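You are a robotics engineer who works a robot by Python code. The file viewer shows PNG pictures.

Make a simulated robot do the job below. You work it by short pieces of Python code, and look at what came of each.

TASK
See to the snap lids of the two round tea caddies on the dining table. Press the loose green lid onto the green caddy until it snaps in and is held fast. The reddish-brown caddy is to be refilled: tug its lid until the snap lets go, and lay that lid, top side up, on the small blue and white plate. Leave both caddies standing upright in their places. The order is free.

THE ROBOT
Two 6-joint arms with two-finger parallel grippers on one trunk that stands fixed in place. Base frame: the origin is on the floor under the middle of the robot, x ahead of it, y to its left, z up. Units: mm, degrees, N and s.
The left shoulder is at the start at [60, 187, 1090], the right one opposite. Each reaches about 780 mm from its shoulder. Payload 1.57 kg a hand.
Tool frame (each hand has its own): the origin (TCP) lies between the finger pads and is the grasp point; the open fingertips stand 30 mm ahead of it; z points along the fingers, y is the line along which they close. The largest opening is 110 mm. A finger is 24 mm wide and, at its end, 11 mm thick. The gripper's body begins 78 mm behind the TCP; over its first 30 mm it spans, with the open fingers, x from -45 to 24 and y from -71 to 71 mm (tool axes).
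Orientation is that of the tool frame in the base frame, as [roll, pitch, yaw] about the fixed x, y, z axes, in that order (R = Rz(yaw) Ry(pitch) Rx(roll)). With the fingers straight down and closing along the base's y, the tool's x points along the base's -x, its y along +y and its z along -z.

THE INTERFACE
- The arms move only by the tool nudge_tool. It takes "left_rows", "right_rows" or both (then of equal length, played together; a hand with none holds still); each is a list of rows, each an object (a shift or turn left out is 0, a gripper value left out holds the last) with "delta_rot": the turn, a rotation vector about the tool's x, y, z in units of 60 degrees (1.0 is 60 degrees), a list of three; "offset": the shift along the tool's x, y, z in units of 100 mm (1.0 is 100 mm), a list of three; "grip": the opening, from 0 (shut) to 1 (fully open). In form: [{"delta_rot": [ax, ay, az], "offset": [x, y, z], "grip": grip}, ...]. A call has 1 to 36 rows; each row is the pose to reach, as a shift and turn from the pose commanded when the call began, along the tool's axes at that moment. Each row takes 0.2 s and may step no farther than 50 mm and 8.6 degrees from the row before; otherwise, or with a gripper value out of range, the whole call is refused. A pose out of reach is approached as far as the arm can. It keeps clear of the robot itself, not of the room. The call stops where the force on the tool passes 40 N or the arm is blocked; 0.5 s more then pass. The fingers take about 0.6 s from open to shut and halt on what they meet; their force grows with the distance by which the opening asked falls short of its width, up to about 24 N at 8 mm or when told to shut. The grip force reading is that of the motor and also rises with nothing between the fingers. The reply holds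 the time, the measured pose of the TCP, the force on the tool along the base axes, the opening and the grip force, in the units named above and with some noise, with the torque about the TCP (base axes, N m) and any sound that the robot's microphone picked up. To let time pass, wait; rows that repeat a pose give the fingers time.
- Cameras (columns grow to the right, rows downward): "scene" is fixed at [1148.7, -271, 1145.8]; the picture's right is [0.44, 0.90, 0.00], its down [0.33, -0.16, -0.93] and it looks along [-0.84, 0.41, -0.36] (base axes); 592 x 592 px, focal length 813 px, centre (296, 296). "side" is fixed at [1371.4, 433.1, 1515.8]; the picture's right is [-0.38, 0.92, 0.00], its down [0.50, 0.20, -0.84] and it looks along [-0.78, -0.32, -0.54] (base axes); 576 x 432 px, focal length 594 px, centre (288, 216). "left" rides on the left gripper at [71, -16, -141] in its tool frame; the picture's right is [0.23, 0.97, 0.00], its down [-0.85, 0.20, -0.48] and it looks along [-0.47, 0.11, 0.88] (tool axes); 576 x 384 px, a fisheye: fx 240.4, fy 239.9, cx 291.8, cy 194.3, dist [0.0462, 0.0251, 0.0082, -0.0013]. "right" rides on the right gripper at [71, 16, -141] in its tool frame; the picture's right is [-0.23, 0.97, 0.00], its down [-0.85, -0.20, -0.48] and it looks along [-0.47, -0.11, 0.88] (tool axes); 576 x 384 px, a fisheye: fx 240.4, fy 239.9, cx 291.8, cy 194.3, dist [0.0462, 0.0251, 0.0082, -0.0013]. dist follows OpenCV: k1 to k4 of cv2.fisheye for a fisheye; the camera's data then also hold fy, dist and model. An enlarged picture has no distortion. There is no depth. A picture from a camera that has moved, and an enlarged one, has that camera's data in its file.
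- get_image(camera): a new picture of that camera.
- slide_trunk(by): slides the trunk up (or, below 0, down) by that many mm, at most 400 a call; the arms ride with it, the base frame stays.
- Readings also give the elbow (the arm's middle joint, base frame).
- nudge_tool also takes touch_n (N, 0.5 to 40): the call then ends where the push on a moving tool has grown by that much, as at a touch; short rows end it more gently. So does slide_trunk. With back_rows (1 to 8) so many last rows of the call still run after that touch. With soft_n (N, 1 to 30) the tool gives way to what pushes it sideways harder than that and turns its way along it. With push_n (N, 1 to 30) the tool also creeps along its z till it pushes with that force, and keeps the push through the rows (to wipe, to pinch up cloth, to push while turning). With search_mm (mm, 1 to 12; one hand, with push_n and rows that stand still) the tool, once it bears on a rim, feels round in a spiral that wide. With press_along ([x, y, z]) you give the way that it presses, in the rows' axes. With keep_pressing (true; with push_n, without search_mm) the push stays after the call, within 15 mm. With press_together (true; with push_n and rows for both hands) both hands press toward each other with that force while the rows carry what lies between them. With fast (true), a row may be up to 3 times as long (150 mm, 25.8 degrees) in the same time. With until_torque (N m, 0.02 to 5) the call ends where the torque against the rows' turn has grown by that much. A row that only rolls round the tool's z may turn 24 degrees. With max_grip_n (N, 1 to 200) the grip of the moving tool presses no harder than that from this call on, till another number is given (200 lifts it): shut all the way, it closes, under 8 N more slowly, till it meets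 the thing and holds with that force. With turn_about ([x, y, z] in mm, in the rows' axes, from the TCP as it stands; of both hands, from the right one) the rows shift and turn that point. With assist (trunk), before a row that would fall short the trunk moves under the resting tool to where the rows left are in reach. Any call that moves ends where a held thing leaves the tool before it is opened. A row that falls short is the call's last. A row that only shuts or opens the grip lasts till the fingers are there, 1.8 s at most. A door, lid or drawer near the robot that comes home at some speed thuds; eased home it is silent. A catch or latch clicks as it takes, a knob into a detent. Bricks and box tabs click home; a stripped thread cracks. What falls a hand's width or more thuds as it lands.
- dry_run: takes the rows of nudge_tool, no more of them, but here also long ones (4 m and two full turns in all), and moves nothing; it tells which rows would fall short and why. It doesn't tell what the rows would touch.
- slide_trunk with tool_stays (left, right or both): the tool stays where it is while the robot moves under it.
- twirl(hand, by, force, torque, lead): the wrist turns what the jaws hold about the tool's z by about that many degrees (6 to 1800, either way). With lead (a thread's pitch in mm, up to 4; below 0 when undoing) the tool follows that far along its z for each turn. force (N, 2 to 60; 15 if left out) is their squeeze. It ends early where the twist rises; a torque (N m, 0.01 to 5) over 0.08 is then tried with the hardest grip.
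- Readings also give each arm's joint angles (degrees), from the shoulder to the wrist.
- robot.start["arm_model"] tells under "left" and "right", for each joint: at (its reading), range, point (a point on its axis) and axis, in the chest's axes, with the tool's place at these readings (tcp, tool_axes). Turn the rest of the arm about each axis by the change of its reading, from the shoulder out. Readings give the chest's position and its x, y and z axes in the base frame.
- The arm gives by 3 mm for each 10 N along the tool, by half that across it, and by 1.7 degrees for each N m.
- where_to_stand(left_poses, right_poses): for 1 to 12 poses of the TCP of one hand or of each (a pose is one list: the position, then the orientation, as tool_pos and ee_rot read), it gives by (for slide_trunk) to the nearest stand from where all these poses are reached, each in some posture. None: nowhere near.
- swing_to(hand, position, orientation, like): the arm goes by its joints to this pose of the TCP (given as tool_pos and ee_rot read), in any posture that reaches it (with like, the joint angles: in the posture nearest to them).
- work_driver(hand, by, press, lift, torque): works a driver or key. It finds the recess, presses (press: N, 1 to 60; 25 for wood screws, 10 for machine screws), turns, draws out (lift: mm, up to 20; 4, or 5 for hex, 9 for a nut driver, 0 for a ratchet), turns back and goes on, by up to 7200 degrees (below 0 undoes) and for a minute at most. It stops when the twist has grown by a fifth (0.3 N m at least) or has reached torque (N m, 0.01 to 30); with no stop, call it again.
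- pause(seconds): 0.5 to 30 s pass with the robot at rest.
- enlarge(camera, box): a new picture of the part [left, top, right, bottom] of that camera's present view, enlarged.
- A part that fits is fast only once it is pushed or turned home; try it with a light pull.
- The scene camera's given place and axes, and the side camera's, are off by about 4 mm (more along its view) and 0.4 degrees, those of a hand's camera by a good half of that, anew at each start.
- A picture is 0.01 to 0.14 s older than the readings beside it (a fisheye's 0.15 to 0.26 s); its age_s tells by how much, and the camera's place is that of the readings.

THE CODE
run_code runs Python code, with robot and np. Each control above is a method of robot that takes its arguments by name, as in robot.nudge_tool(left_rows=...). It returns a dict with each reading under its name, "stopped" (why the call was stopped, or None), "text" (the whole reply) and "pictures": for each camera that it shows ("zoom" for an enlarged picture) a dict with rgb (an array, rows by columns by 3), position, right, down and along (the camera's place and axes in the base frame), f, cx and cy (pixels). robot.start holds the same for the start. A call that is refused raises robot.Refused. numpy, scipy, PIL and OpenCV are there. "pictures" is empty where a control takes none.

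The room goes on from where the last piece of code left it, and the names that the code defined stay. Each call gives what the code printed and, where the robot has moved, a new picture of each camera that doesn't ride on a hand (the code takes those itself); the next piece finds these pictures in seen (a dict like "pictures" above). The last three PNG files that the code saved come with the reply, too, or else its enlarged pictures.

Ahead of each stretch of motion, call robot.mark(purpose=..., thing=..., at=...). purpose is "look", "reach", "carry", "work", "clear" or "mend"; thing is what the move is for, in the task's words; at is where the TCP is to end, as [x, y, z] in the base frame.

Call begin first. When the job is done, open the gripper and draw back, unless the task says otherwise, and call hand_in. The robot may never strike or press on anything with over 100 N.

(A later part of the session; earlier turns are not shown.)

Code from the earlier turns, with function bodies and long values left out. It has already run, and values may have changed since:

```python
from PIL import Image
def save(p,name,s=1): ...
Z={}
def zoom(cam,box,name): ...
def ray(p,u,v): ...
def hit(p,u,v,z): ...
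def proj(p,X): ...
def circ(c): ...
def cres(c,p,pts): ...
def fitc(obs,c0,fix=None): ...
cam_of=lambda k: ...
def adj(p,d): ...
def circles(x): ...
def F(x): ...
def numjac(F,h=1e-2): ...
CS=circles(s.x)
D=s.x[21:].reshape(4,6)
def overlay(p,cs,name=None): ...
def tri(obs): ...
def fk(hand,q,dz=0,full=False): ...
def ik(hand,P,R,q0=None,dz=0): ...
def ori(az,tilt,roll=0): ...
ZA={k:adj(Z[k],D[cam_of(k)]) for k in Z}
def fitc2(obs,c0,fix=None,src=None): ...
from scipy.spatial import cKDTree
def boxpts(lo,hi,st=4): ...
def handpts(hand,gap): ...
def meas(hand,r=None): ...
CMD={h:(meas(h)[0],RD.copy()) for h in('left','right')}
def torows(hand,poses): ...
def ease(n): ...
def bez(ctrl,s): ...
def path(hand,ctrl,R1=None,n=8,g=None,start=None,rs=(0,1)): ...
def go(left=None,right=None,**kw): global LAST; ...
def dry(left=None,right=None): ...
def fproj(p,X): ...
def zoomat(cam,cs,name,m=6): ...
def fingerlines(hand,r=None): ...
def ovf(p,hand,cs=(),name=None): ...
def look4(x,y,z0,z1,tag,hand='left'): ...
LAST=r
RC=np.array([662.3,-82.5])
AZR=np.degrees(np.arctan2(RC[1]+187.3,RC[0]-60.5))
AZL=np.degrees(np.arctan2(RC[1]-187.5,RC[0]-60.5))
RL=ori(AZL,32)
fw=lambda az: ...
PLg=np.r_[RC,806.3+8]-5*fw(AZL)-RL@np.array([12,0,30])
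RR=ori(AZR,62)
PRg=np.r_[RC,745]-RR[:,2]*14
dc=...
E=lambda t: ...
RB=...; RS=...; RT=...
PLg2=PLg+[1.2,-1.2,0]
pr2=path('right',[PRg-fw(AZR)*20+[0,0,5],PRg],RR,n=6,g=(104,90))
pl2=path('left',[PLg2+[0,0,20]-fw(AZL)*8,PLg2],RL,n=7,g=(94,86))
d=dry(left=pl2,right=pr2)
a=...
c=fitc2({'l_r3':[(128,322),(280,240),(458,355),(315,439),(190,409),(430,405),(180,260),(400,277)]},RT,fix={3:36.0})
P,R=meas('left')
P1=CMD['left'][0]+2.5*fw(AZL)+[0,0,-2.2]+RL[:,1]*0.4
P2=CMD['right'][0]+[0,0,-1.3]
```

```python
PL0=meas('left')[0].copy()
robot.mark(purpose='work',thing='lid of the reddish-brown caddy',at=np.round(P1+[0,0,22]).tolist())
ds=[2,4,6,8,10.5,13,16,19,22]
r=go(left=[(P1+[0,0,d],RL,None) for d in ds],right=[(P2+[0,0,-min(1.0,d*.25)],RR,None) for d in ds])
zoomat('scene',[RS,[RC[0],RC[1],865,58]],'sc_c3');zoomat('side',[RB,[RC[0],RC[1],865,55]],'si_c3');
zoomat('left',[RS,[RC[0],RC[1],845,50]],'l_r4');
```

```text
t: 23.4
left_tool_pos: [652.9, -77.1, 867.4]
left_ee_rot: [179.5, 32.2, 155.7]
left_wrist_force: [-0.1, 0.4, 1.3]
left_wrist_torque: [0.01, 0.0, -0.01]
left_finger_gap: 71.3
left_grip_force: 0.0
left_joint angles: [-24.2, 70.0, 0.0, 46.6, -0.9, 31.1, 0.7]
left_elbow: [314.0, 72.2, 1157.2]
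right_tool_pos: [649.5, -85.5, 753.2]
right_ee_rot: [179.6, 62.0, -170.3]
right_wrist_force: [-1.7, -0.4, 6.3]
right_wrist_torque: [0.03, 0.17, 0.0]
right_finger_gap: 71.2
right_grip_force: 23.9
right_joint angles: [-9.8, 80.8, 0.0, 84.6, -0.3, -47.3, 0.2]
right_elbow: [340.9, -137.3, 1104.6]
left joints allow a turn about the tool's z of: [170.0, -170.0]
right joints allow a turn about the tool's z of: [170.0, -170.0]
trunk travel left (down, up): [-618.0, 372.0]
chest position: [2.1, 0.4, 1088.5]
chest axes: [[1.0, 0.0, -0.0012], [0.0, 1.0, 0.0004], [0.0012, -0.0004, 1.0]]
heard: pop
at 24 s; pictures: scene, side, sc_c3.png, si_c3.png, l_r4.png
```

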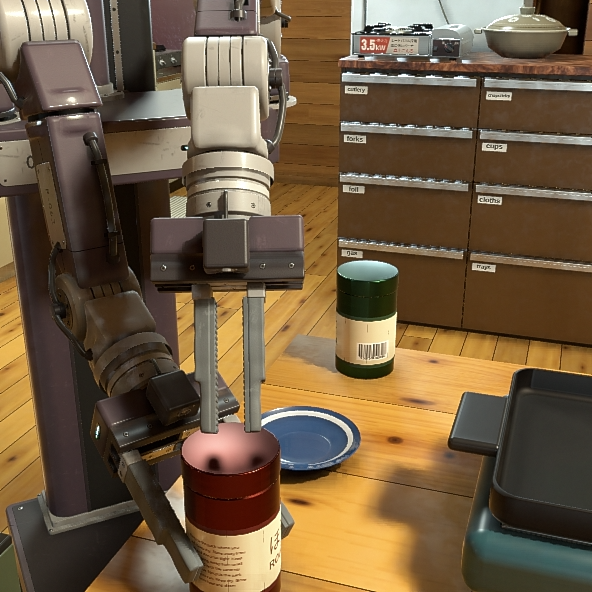

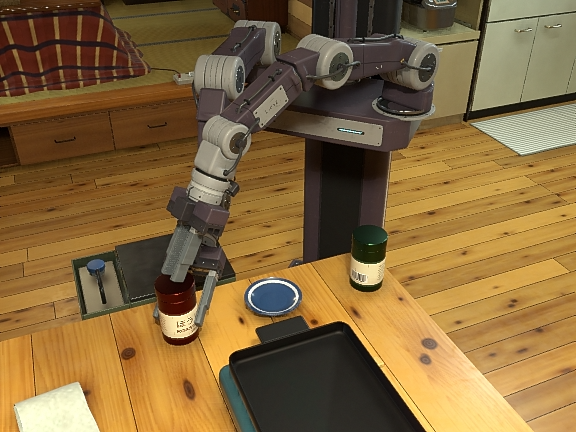

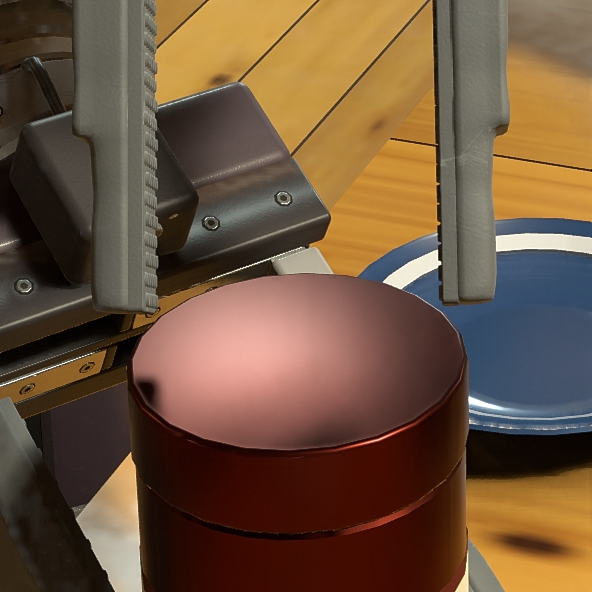

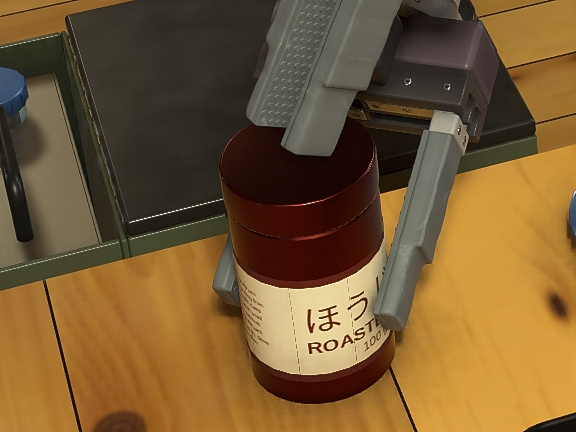

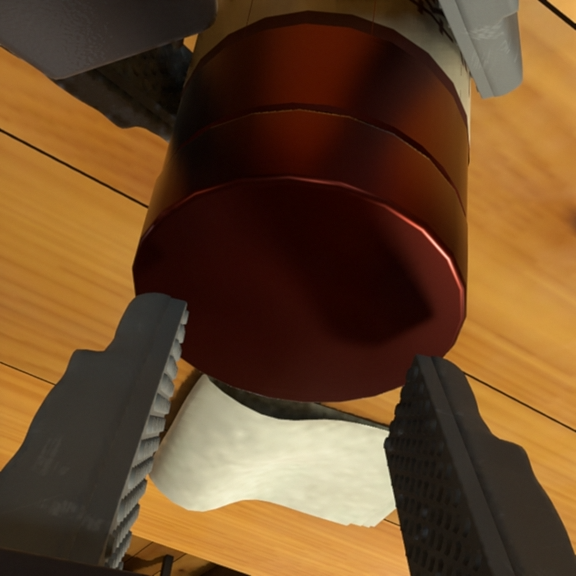

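```python
zoom('scene',[160,400,300,592],'sc_r5'); ZA['sc_r5']=adj(Z['sc_r5'],D[0])
zoomat('side',[[RC[0],RC[1],790,40],[RC[0],RC[1],835,40]],'si_r5')
zoomat('left',[[RC[0],RC[1],795,40],[RC[0],RC[1],828,40]],'l_r5')
r=robot.get_image(camera='right'); print({k:v for k,v in r.items() if k!='pictures'})
```

```text
sc_r5 (592, 592, 3) {'position': array([1148.7, -271. , 1145.8]), 'right': array([0.4434, 0.8963, 0.    ]), 'down': array([ 0.3251, -0.1608, -0.9319]), 'along': array([-0.8353,  0.4132, -0.3627]), 'f': 2507.5, 'cx': 499.5, 'cy': -320.7, 'age_s': 0.07}
{'stopped': None, 'text': 'taken', 'taken': ''}
at 24 s; pictures: sc_r5.png, si_r5.png, l_r5.png
```

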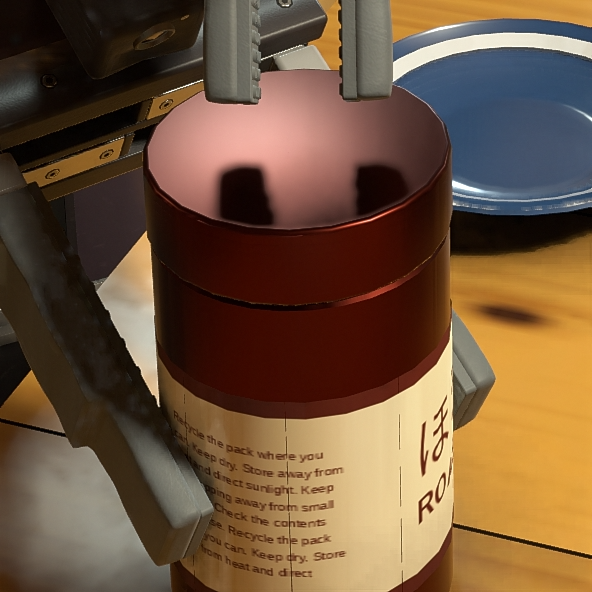

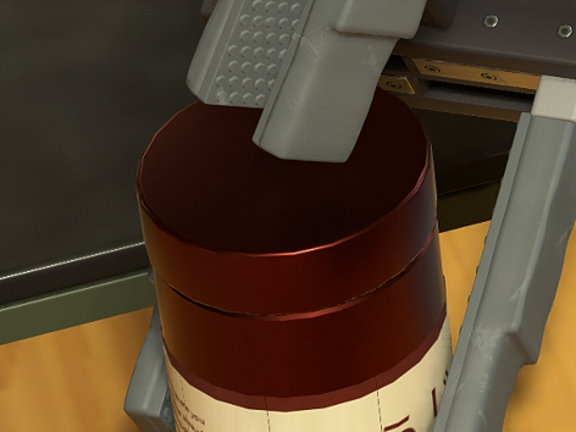

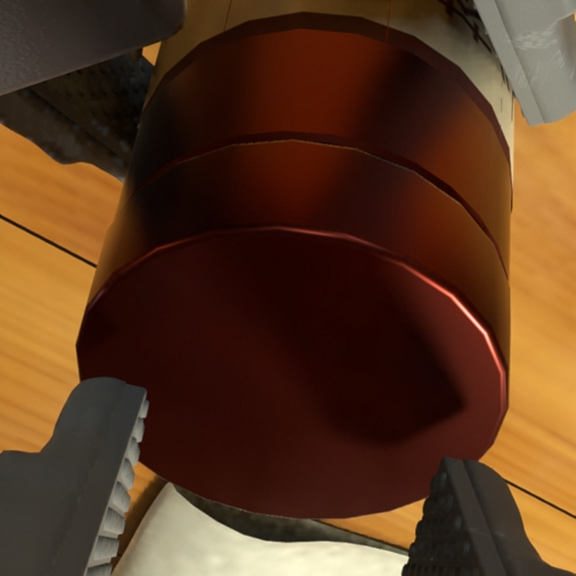

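```python
P3=P1+1.2*fw(AZL)+[0,0,-1.6]
robot.mark(purpose='mend',thing='lid of the reddish-brown caddy',at=np.round(P3).tolist())
top=CMD['left'][0].copy()
rows=[(top,RL,86)]+[(top+(P3-top)*s,RL,86) for s in(.2,.55,.85,1)]+[(P3,RL,0)]
r=go(left=rows)
zoomat('scene',[RS,[RC[0],RC[1],850,58]],'sc_c4');zoomat('side',[[RC[0],RC[1],780,45],[RC[0],RC[1],850,55]],'si_c4');
```

```text
t: 26.9
left_tool_pos: [655.4, -78.0, 843.1]
left_ee_rot: [179.9, 31.8, 156.0]
left_wrist_force: [0.8, 0.2, 0.2]
left_wrist_torque: [-0.01, 0.0, 0.01]
left_finger_gap: 70.0
left_grip_force: 24.2
left_joint angles: [-24.0, 74.3, 0.0, 42.7, 0.0, 31.2, -0.1]
left_elbow: [317.1, 74.1, 1133.9]
right_tool_pos: [649.5, -85.3, 753.1]
right_ee_rot: [179.8, 62.0, -170.2]
right_wrist_force: [-0.5, 0.2, 7.1]
right_wrist_torque: [-0.09, 0.04, -0.02]
right_finger_gap: 71.2
right_grip_force: 24.2
right_joint angles: [-9.8, 80.8, 0.0, 84.6, -0.3, -47.4, 0.2]
right_elbow: [340.9, -137.3, 1104.6]
left joints allow a turn about the tool's z of: [170.0, -170.0]
trunk travel left (down, up): [-618.0, 372.0]
chest position: [2.3, 0.5, 1088.5]
chest axes: [[1.0, 0.0, -0.0013], [0.0, 1.0, 0.0003], [0.0013, -0.0003, 1.0]]
at 27 s; pictures: scene, side, sc_c4.png, si_c4.png
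```

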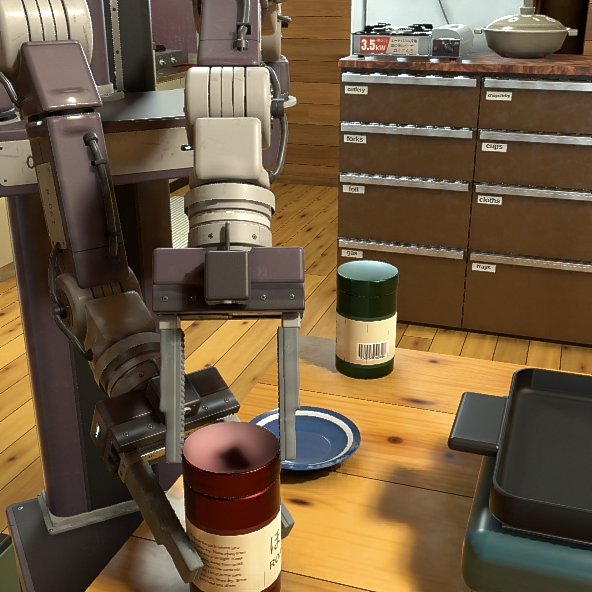

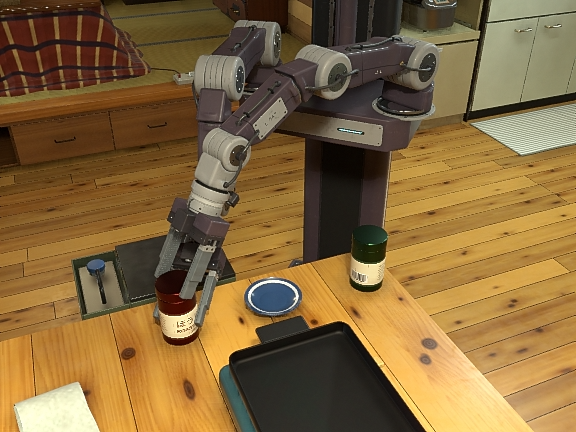

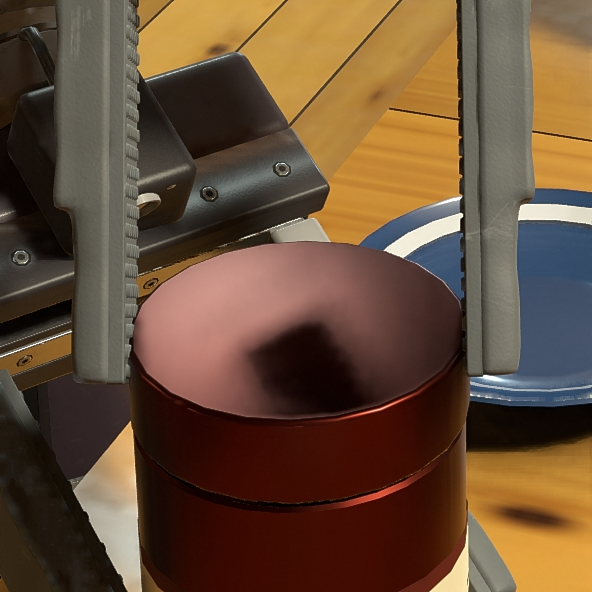

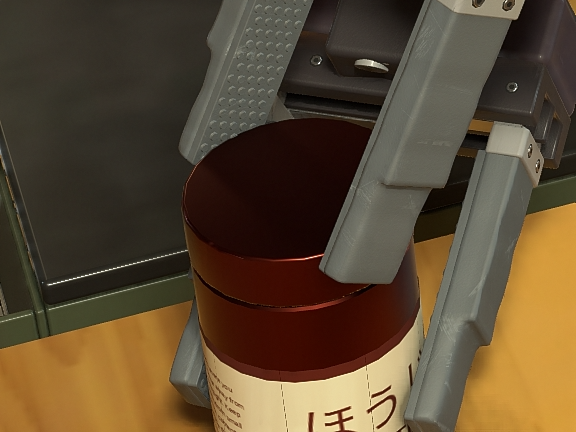

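```python
robot.mark(purpose='carry',thing='lid of the reddish-brown caddy',at=[507,53,748])
r=go(left=[(P3+[0,0,d],RL,None) for d in(3,10,20,29,34)])
zoomat('scene',[RS,[RC[0],RC[1],875,58]],'sc_c5');zoomat('side',[[RC[0],RC[1],780,45],[RC[0],RC[1],875,55]],'si_c5');
zoomat('left',[RS,[RC[0],RC[1],860,50]],'l_r6');
```

```text
t: 28.3
left_tool_pos: [654.1, -78.4, 876.8]
left_ee_rot: [179.9, 31.8, 156.0]
left_wrist_force: [-0.2, 0.4, -0.5]
left_wrist_torque: [-0.01, 0.03, 0.0]
left_finger_gap: 70.0
left_grip_force: 23.6
left_joint angles: [-24.1, 69.8, 0.0, 44.3, 0.0, 34.0, 0.0]
left_elbow: [312.9, 72.4, 1156.8]
right_tool_pos: [649.6, -85.3, 753.1]
right_ee_rot: [179.7, 62.0, -170.2]
right_wrist_force: [-1.3, 0.9, 7.2]
right_wrist_torque: [-0.01, 0.08, -0.07]
right_finger_gap: 71.2
right_grip_force: 24.0
right_joint angles: [-9.8, 80.8, 0.0, 84.6, -0.3, -47.4, 0.2]
right_elbow: [338.3, -137.5, 1102.4]
left joints allow a turn about the tool's z of: [170.0, -170.0]
trunk travel left (down, up): [-618.0, 372.0]
chest position: [2.3, 0.5, 1088.5]
chest axes: [[1.0, 0.0, -0.0013], [0.0, 1.0, 0.0004], [0.0013, -0.0004, 1.0]]
at 28 s; pictures: scene, side, sc_c5.png, si_c5.png, l_r6.png
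```

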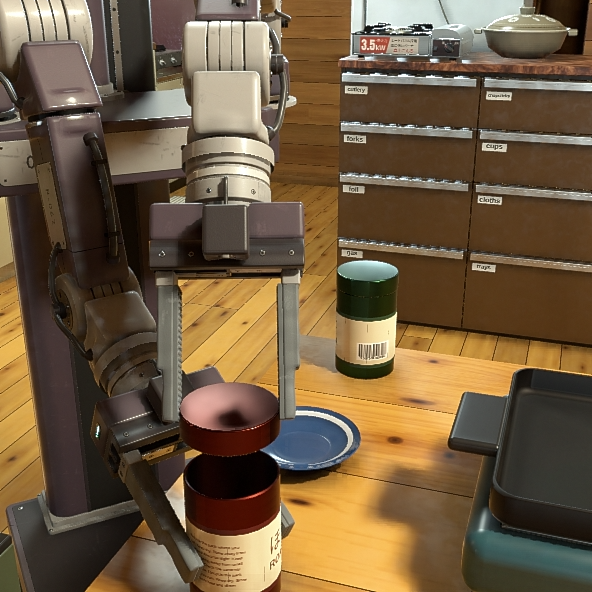

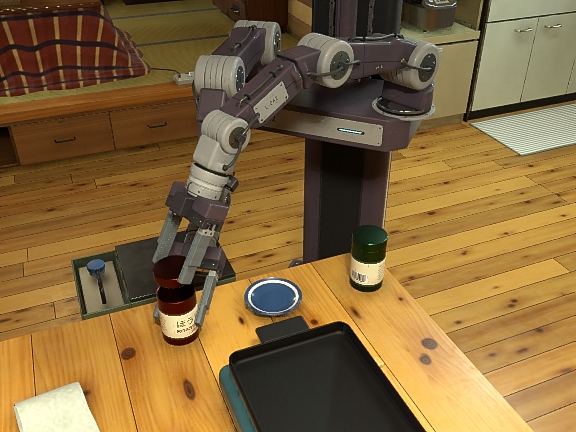

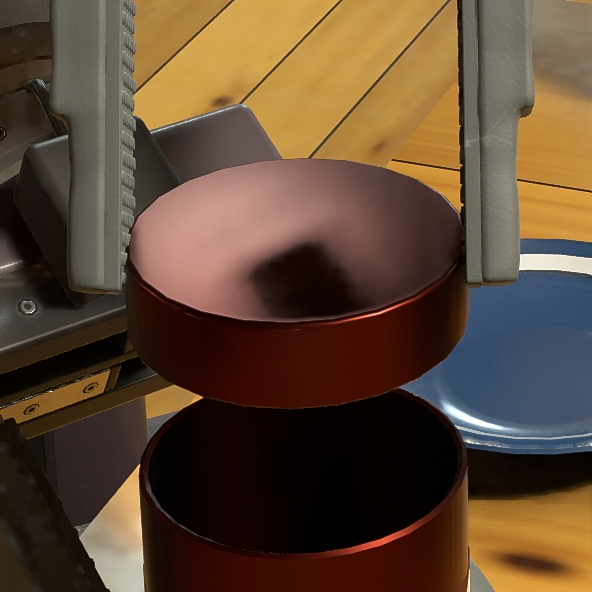

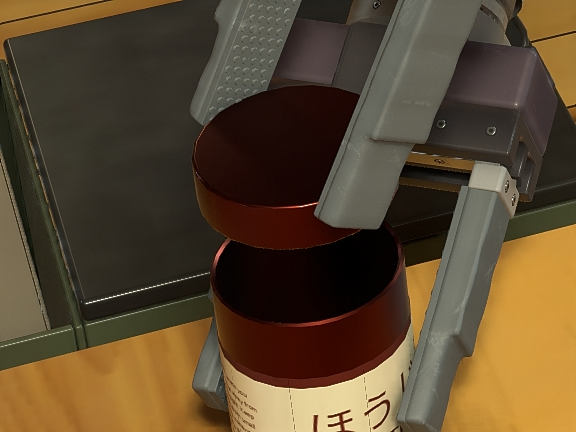

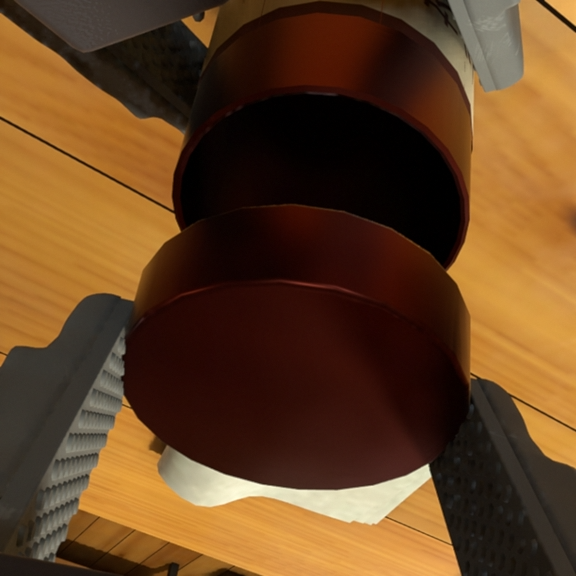

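```python
SL0=np.array([60.5,187.5]); PC=np.array([515.2,50.4])
azp=np.degrees(np.arctan2(*(PC-SL0)[::-1]))
PH=np.r_[PC,764]-7.8*fw(azp)+[1.2,0,0]
N=13; pl=[]
for s in ease(N):
    P=bez([CMD['left'][0],[640,10,895],[520,62,870],PH],s)
    pl.append((P,ori(np.degrees(np.arctan2(*(P[:2]-SL0)[::-1])),32),None))
PR0=PRg+[0,0,0.8]
PRe=PRg-fw(AZR)*110+[0,0,75]
pr=[(PR0,RR,None),(PR0,RR,104),(PR0+[0,0,.5],RR,104),(PR0+[0,0,1],RR,104)]
pr=pr[:3]+path('right',[PRg-fw(AZR)*55+[0,0,22],PRe],ori(AZR,46),n=N-3,g=104,start=pr[2][:2])
pr=[(PR0,RR,104),(PR0+[0,0,.3],RR,104),(PR0+[0,0,.6],RR,104),(PR0+[0,0,1],RR,104)]
pr=pr+path('right',[PRg-fw(AZR)*55+[0,0,22],PRe],ori(AZR,46),n=N-4,g=104,start=pr[-1][:2])
lidp=np.vstack([circ([0,0,zz,36.3])[::10] for zz in(-16.8,-26,-36.3)])
q=np.array(LAST['right_joint angles']); ql=np.array(LAST['left_joint angles']); cl=[]
for a,b in zip(pl,pr):
    f_=a[1][:,2]*[1,1,0]; f_/=np.linalg.norm(f_)
    WL=np.vstack([handpts('left',71)@a[1].T+a[0],lidp+a[0]+7.8*f_]); WR=handpts('right',104)@b[1].T+b[0]
    q,e=ik('right',b[0],b[1],q); ql,e2=ik('left',a[0],a[1],ql)
    hp=np.array([[630+61*s,156-62*s,800] for s in np.linspace(0,1,20)])
    cl.append(round(cKDTree(WR).query(WL)[0].min()))
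    print(cl[-1],round(dc(WL,[375,206.5],826)),round(dc(WL,RC,806)),round(dc(WR,RC,806)),round(cKDTree(hp).query(WL)[0].min()),np.round(q),np.round(ql))
d=dry(left=pl,right=pr)
if 'every row is in reach' in d['text'] and min(cl)>15:
    robot.mark(purpose='carry',thing='lid of the reddish-brown caddy',at=[508,52.6,748])
    r=go(left=pl,right=pr)
    PT=[PC[0],PC[1],720.5,60]
    zoomat('scene',[[PC[0],PC[1],700,62],[PC[0],PC[1],765,62]],'sc_p3');zoomat('side',[[PC[0],PC[1],700,62],[PC[0],PC[1],765,62]],'si_p3')
    z=zoomat('left',[PT,[PC[0],PC[1],750,50]],'l_p3')
```

```text
31 245 36 16 135 [-10.  81.   0.  84.  -0. -47.   0.] [-24.  69.   0.  46.  -0.  33.   0.]
30 235 38 16 123 [-10.  81.   0.  84.  -0. -47.   0.] [-23.  66.   0.  53.  -0.  29.   0.]
28 221 39 16 110 [-10.  81.   0.  84.  -0. -47.   0.] [-22.  62.   0.  61.  -0.  25.   0.]
29 202 39 16 98 [-10.  81.   0.  84.  -0. -47.   0.] [-20.  58.   0.  70.  -0.  20.   0.]
28 181 40 16 92 [-10.  80.   0.  86.  -0. -47.   0.] [-19.  54.   0.  80.   0.  15.  -0.]
25 157 52 16 90 [-10.  77.   0.  90.  -0. -47.   0.] [-18.  50.   0.  89.   0.   8.  -0.]
22 133 70 17 88 [-10.  74.   0.  95.  -0. -47.   0.] [-17.  48.   0.  98.   0.   2.  -0.]
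24 110 89 23 88 [-10.  70.   0. 101.  -0. -46.   0.] [-17.  48.   0. 104.  -0.  -4.   0.]
31 90 106 33 91 [-10.  65.   0. 107.  -0. -45.   0.] [-16.  49.   0. 109.  -0. -10.   0.]
38 76 117 45 98 [-10.  61.   0. 112.  -0. -43.   0.] [-16.  51.   0. 111.  -0. -15.   0.]
45 68 122 56 106 [-10.  57.   0. 116.  -0. -41.   0.] [-16.  54.   0. 112.  -0. -18.   0.]
46 66 125 65 114 [-10.  54.   0. 119.  -0. -39.   0.] [-17.  57.   0. 112.  -0. -20.   0.]
47 65 125 71 118 [-10.  52.   0. 120.  -0. -38.   0.] [-17.  58.   0. 111.  -0. -22.   0.]
every row is in reach
t: 31.2
left_tool_pos: [508.4, 54.1, 764.1]
left_ee_rot: [179.8, 31.9, 163.4]
left_wrist_force: [-0.8, 0.3, 0.3]
left_wrist_torque: [0.02, 0.01, 0.01]
left_finger_gap: 70.0
left_grip_force: 24.4
left_joint angles: [-16.6, 57.9, 0.0, 111.8, 0.4, -21.6, -0.4]
left_elbow: [310.1, 115.6, 1213.8]
right_tool_pos: [540.3, -103.6, 826.8]
right_ee_rot: [179.7, 46.0, -170.1]
right_wrist_force: [-0.1, 0.2, 0.4]
right_wrist_torque: [0.03, 0.0, 0.02]
right_finger_gap: 104.1
right_grip_force: 0.0
right_joint angles: [-9.6, 51.6, 0.0, 120.7, -0.7, -38.4, 0.4]
right_elbow: [301.9, -145.8, 1240.7]
left joints allow a turn about the tool's z of: [170.0, -170.0]
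right joints allow a turn about the tool's z of: [170.0, -170.0]
trunk travel left (down, up): [-618.0, 372.0]
chest position: [2.7, 0.8, 1088.5]
chest axes: [[1.0, 0.0, -0.0018], [0.0, 1.0, 0.0001], [0.0018, -0.0001, 1.0]]
at 31 s; pictures: scene, side, sc_p3.png, si_p3.png, l_p3.png
```

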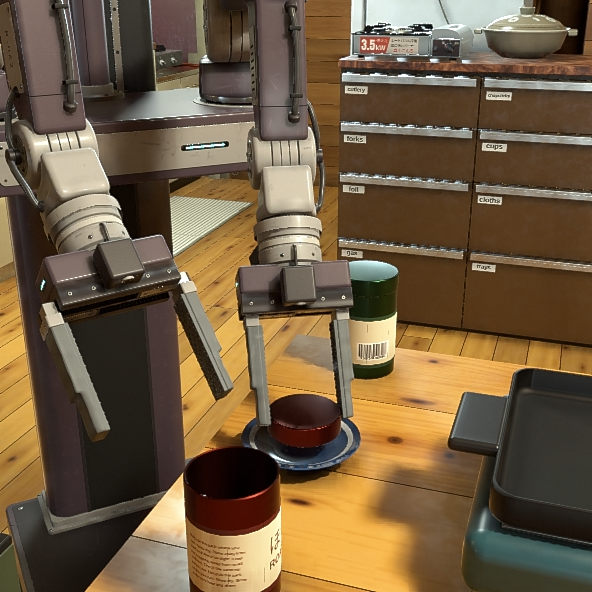

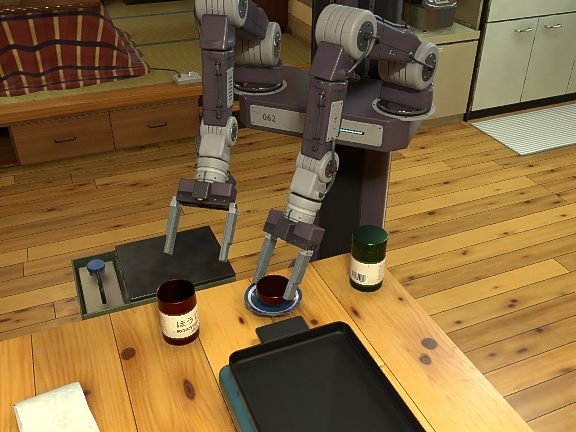

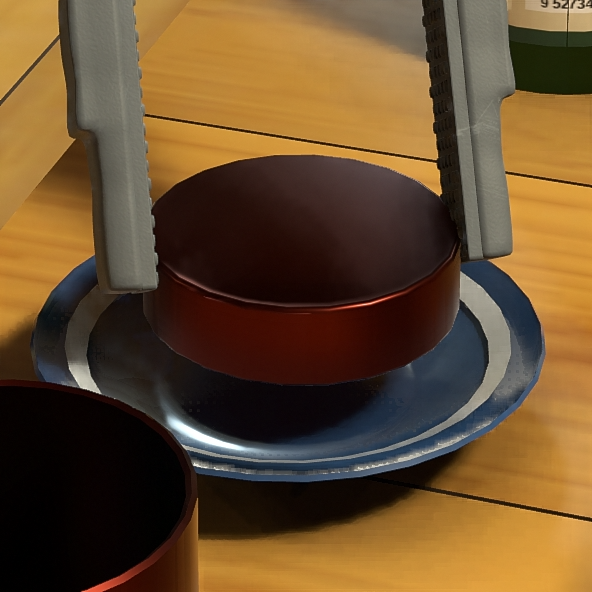

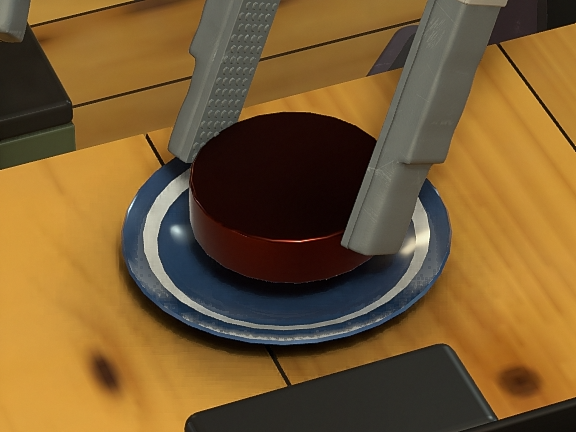

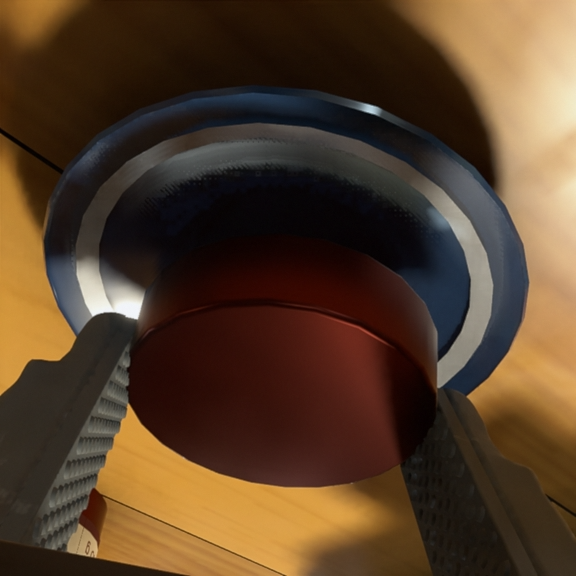

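```python
a=fitc2({'sc_p3':[(300,155),(461,238),(305,312),(200,294),(410,288),(200,174),(400,176)],'si_p3':[(190,178),(285,112),(290,241),(230,228),(340,120)]},[515,50,747,36.1],fix={3:36.1})
b=fitc2({'l_p3':[(43,245),(262,86),(529,285),(120,121),(450,150),(500,360)]},PT,fix={3:59.8})
c=fitc2({'l_p3':[(128,370),(260,299),(437,402),(305,487),(190,455),(390,470)]},[515,50,747,36],fix={3:36})
o1=np.array([514.4,48.8])-a[:2]; o2=b[:2]-c[:2]; print(o1,o2)
off=np.clip((o1+o2)/2,-4,4)
Pc,Rc=CMD['left']
robot.mark(purpose='carry',thing='lid of the reddish-brown caddy',at=np.round(np.r_[meas('left')[0][:2]+off,748]).tolist())
rows=[(Pc+np.r_[off*min(1,d/8),-d],Rc,None) for d in(4,8,11,13,14.5,15.7,16.9,18.1,19.3,20.5,21.7)]
r=go(left=rows,touch_n=2)
zoomat('scene',[[PC[0],PC[1],700,62],[PC[0],PC[1],765,62]],'sc_p4');zoomat('side',[[PC[0],PC[1],700,62],[PC[0],PC[1],765,62]],'si_p4')
z=zoomat('left',[PT,[PC[0],PC[1],735,50]],'l_p4')
```

```text
[515.15  51.4  748.13  36.1 ] {'sc_p3': 0.51, 'si_p3': 0.17}
[518.46  49.28 716.04  59.8 ] {'l_p3': 0.26}
[518.54  53.06 746.72  36.  ] {'l_p3': 0.27}
[-0.74985699 -2.60485499] [-0.07925401 -3.78587817]
t: 33.4
left_tool_pos: [507.1, 52.4, 749.8]
left_ee_rot: [180.0, 31.8, 163.4]
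left_wrist_force: [-0.1, 0.1, 0.6]
left_wrist_torque: [0.0, -0.01, 0.01]
left_finger_gap: 70.0
left_grip_force: 24.0
left_joint angles: [-17.1, 60.9, 0.0, 110.2, 1.1, -23.1, -0.5]
left_elbow: [314.7, 108.7, 1200.9]
right_tool_pos: [540.4, -103.6, 826.5]
right_ee_rot: [179.7, 46.0, -170.0]
right_wrist_force: [0.3, -0.3, -0.1]
right_wrist_torque: [0.02, -0.01, 0.03]
right_finger_gap: 104.1
right_grip_force: 0.3
right_joint angles: [-9.6, 51.7, 0.0, 120.6, -0.7, -38.4, 0.4]
right_elbow: [301.9, -145.8, 1240.7]
left joints allow a turn about the tool's z of: [170.0, -170.0]
trunk travel left (down, up): [-618.0, 372.0]
chest position: [2.7, 0.7, 1088.5]
chest axes: [[1.0, 0.0, -0.0018], [0.0, 1.0, 0.0002], [0.0018, -0.0002, 1.0]]
stopped in row 8 (left hand): the force on the tool changed by as much as was asked; the commanded pose now lies on the row's line, as far along as the tool got
at 33 s; pictures: scene, side, sc_p4.png, si_p4.png, l_p4.png
```

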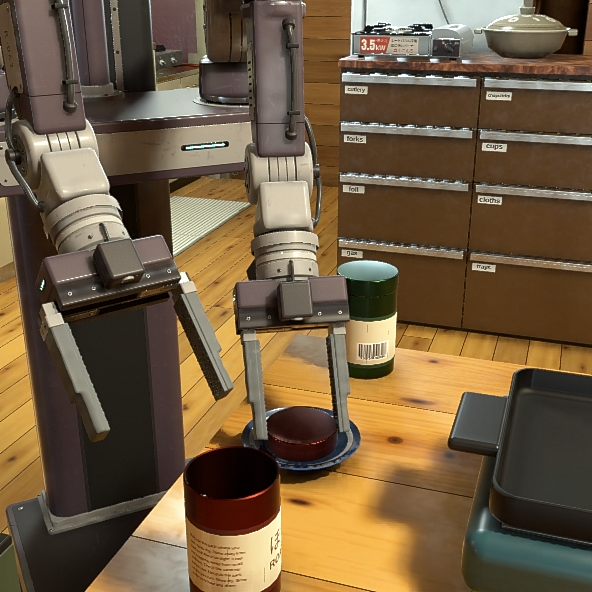

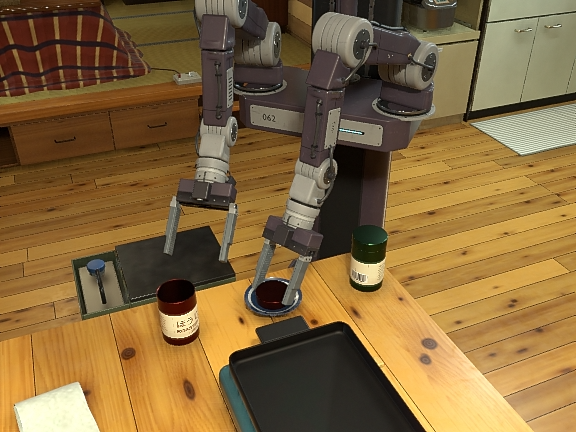

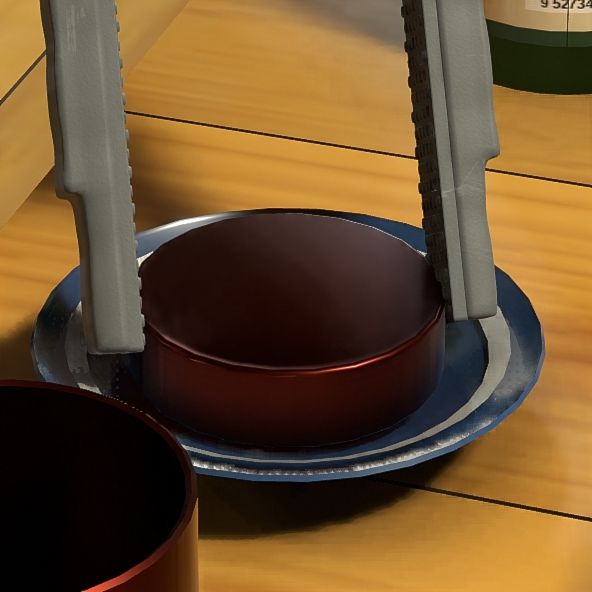

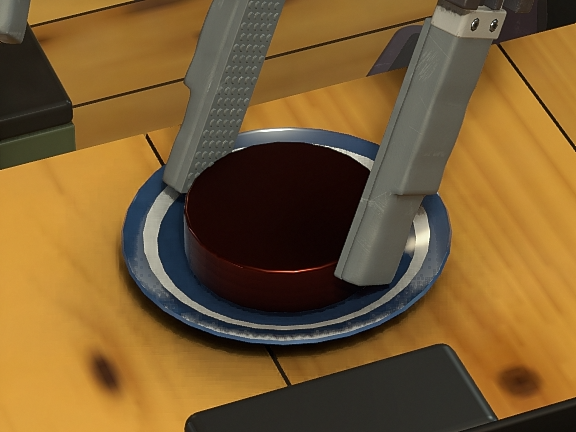

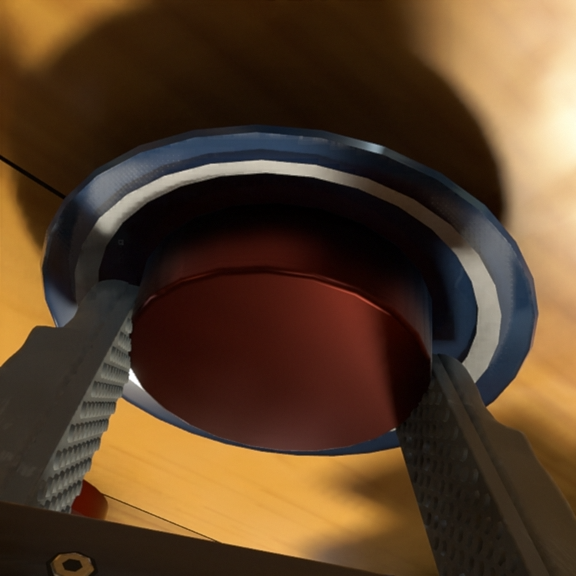

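```python
Pc,Rc=CMD['left']
f_=fw(azp)
rows=[(Pc,Rc,77)]+[(Pc+[0,0,d]-f_*d*0.15,Rc,g) for d,g in((5,77),(18,82),(40,92),(65,100),(85,104),(95,104))]
d=dry(left=rows)
if 'every row is in reach' in d['text']:
    robot.mark(purpose='clear',thing='lid of the reddish-brown caddy',at=np.round(rows[-1][0]).tolist())
    r=go(left=rows)
    zoom('scene',[150,245,450,592],'sc_e'); zoom('side',[140,205,400,360],'si_e'); zoom('scene',[305,245,430,390],'sc_g4')
    overlay(adj(Z['si_e'],D[1]),[CS['g_bot'],CS['r_bot'],CS['r_seam'],CS['plate']],'si_e.png')
```

```text
every row is in reach
t: 35.5
left_tool_pos: [494.1, 56.1, 843.8]
left_ee_rot: [180.0, 31.7, 163.4]
left_wrist_force: [-0.5, 0.5, 0.3]
left_wrist_torque: [-0.03, 0.01, 0.04]
left_finger_gap: 103.9
left_grip_force: 0.1
left_joint angles: [-17.1, 41.7, 0.0, 120.7, 1.2, -14.3, -0.7]
left_elbow: [267.4, 124.4, 1282.0]
right_tool_pos: [540.4, -103.6, 826.5]
right_ee_rot: [179.7, 46.0, -170.0]
right_wrist_force: [0.5, -0.7, 0.2]
right_wrist_torque: [0.02, 0.02, -0.02]
right_finger_gap: 104.1
right_grip_force: 0.1
right_joint angles: [-9.6, 51.7, 0.0, 120.5, -0.7, -38.4, 0.4]
right_elbow: [301.9, -145.8, 1240.7]
left joints allow a turn about the tool's z of: [170.0, -170.0]
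trunk travel left (down, up): [-618.0, 372.0]
chest position: [2.6, 0.8, 1088.5]
chest axes: [[1.0, 0.0, -0.0016], [0.0, 1.0, 0.0001], [0.0016, -0.0001, 1.0]]
sc_e (592, 592, 3) {'position': array([1148.7, -271. , 1145.8]), 'right': array([0.4434, 0.8963, 0.    ]), 'down': array([ 0.3251, -0.1608, -0.9319]), 'along': array([-0.8353,  0.4132, -0.3627]), 'f': 1387.5, 'cx': 289.2, 'cy': 87.0, 'age_s': 0.101}
si_e (432, 576, 3) {'position': array([1371.4,  433.1, 1515.8]), 'right': array([-0.3808,  0.9247,  0.    ]), 'down': array([ 0.4968,  0.2046, -0.8434]), 'along': array([-0.7798, -0.3212, -0.5373]), 'f': 1314.7, 'cx': 327.9, 'cy': 68.7, 'age_s': 0.063}
sc_g4 (592, 592, 3) {'position': array([1148.7, -271. , 1145.8]), 'right': array([0.4434, 0.8963, 0.    ]), 'down': array([ 0.3251, -0.1608, -0.9319]), 'along': array([-0.8353,  0.4132, -0.3627]), 'f': 3320.3, 'cx': 4.1, 'cy': 208.2, 'age_s': 0.101}
at 35 s; pictures: scene, side, sc_e.png, sc_g4.png, si_e.png
```

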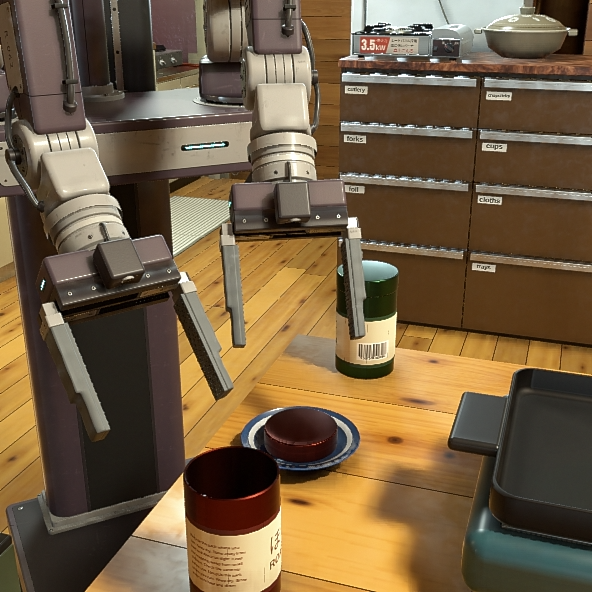

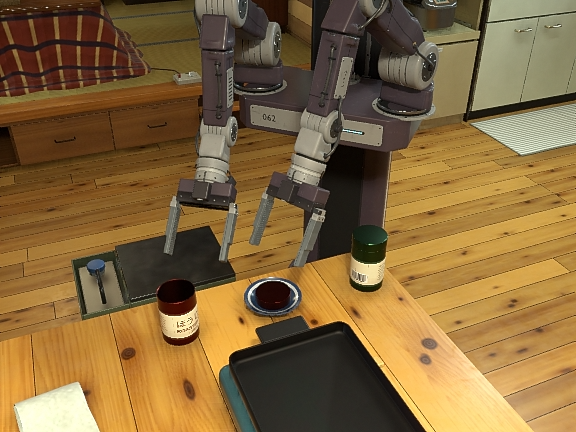

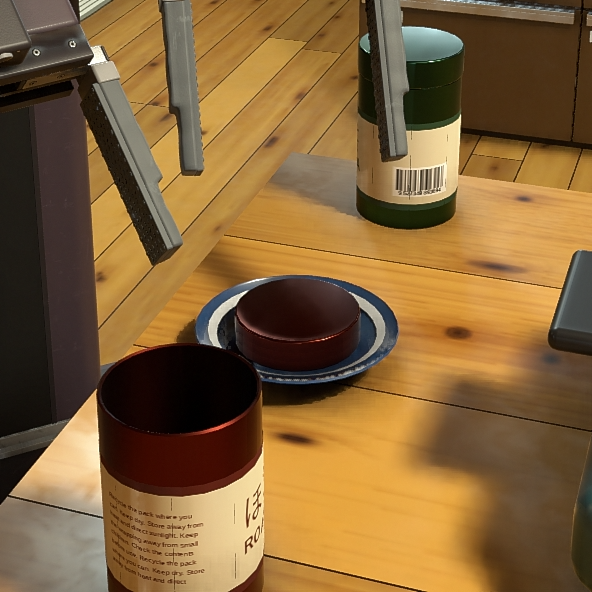

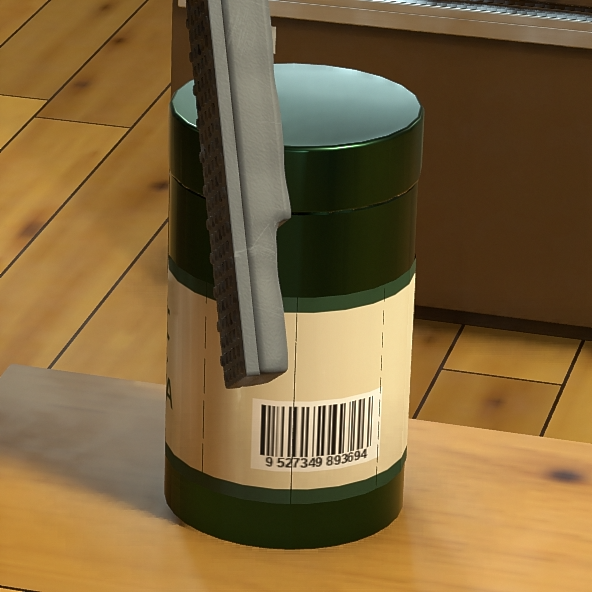

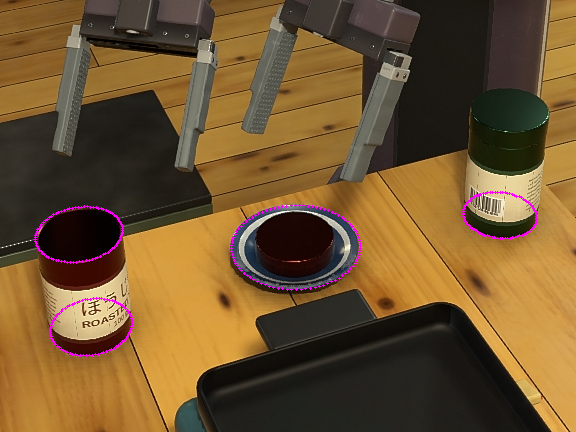

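Request:
hand_in()

```text
Handed in.
```

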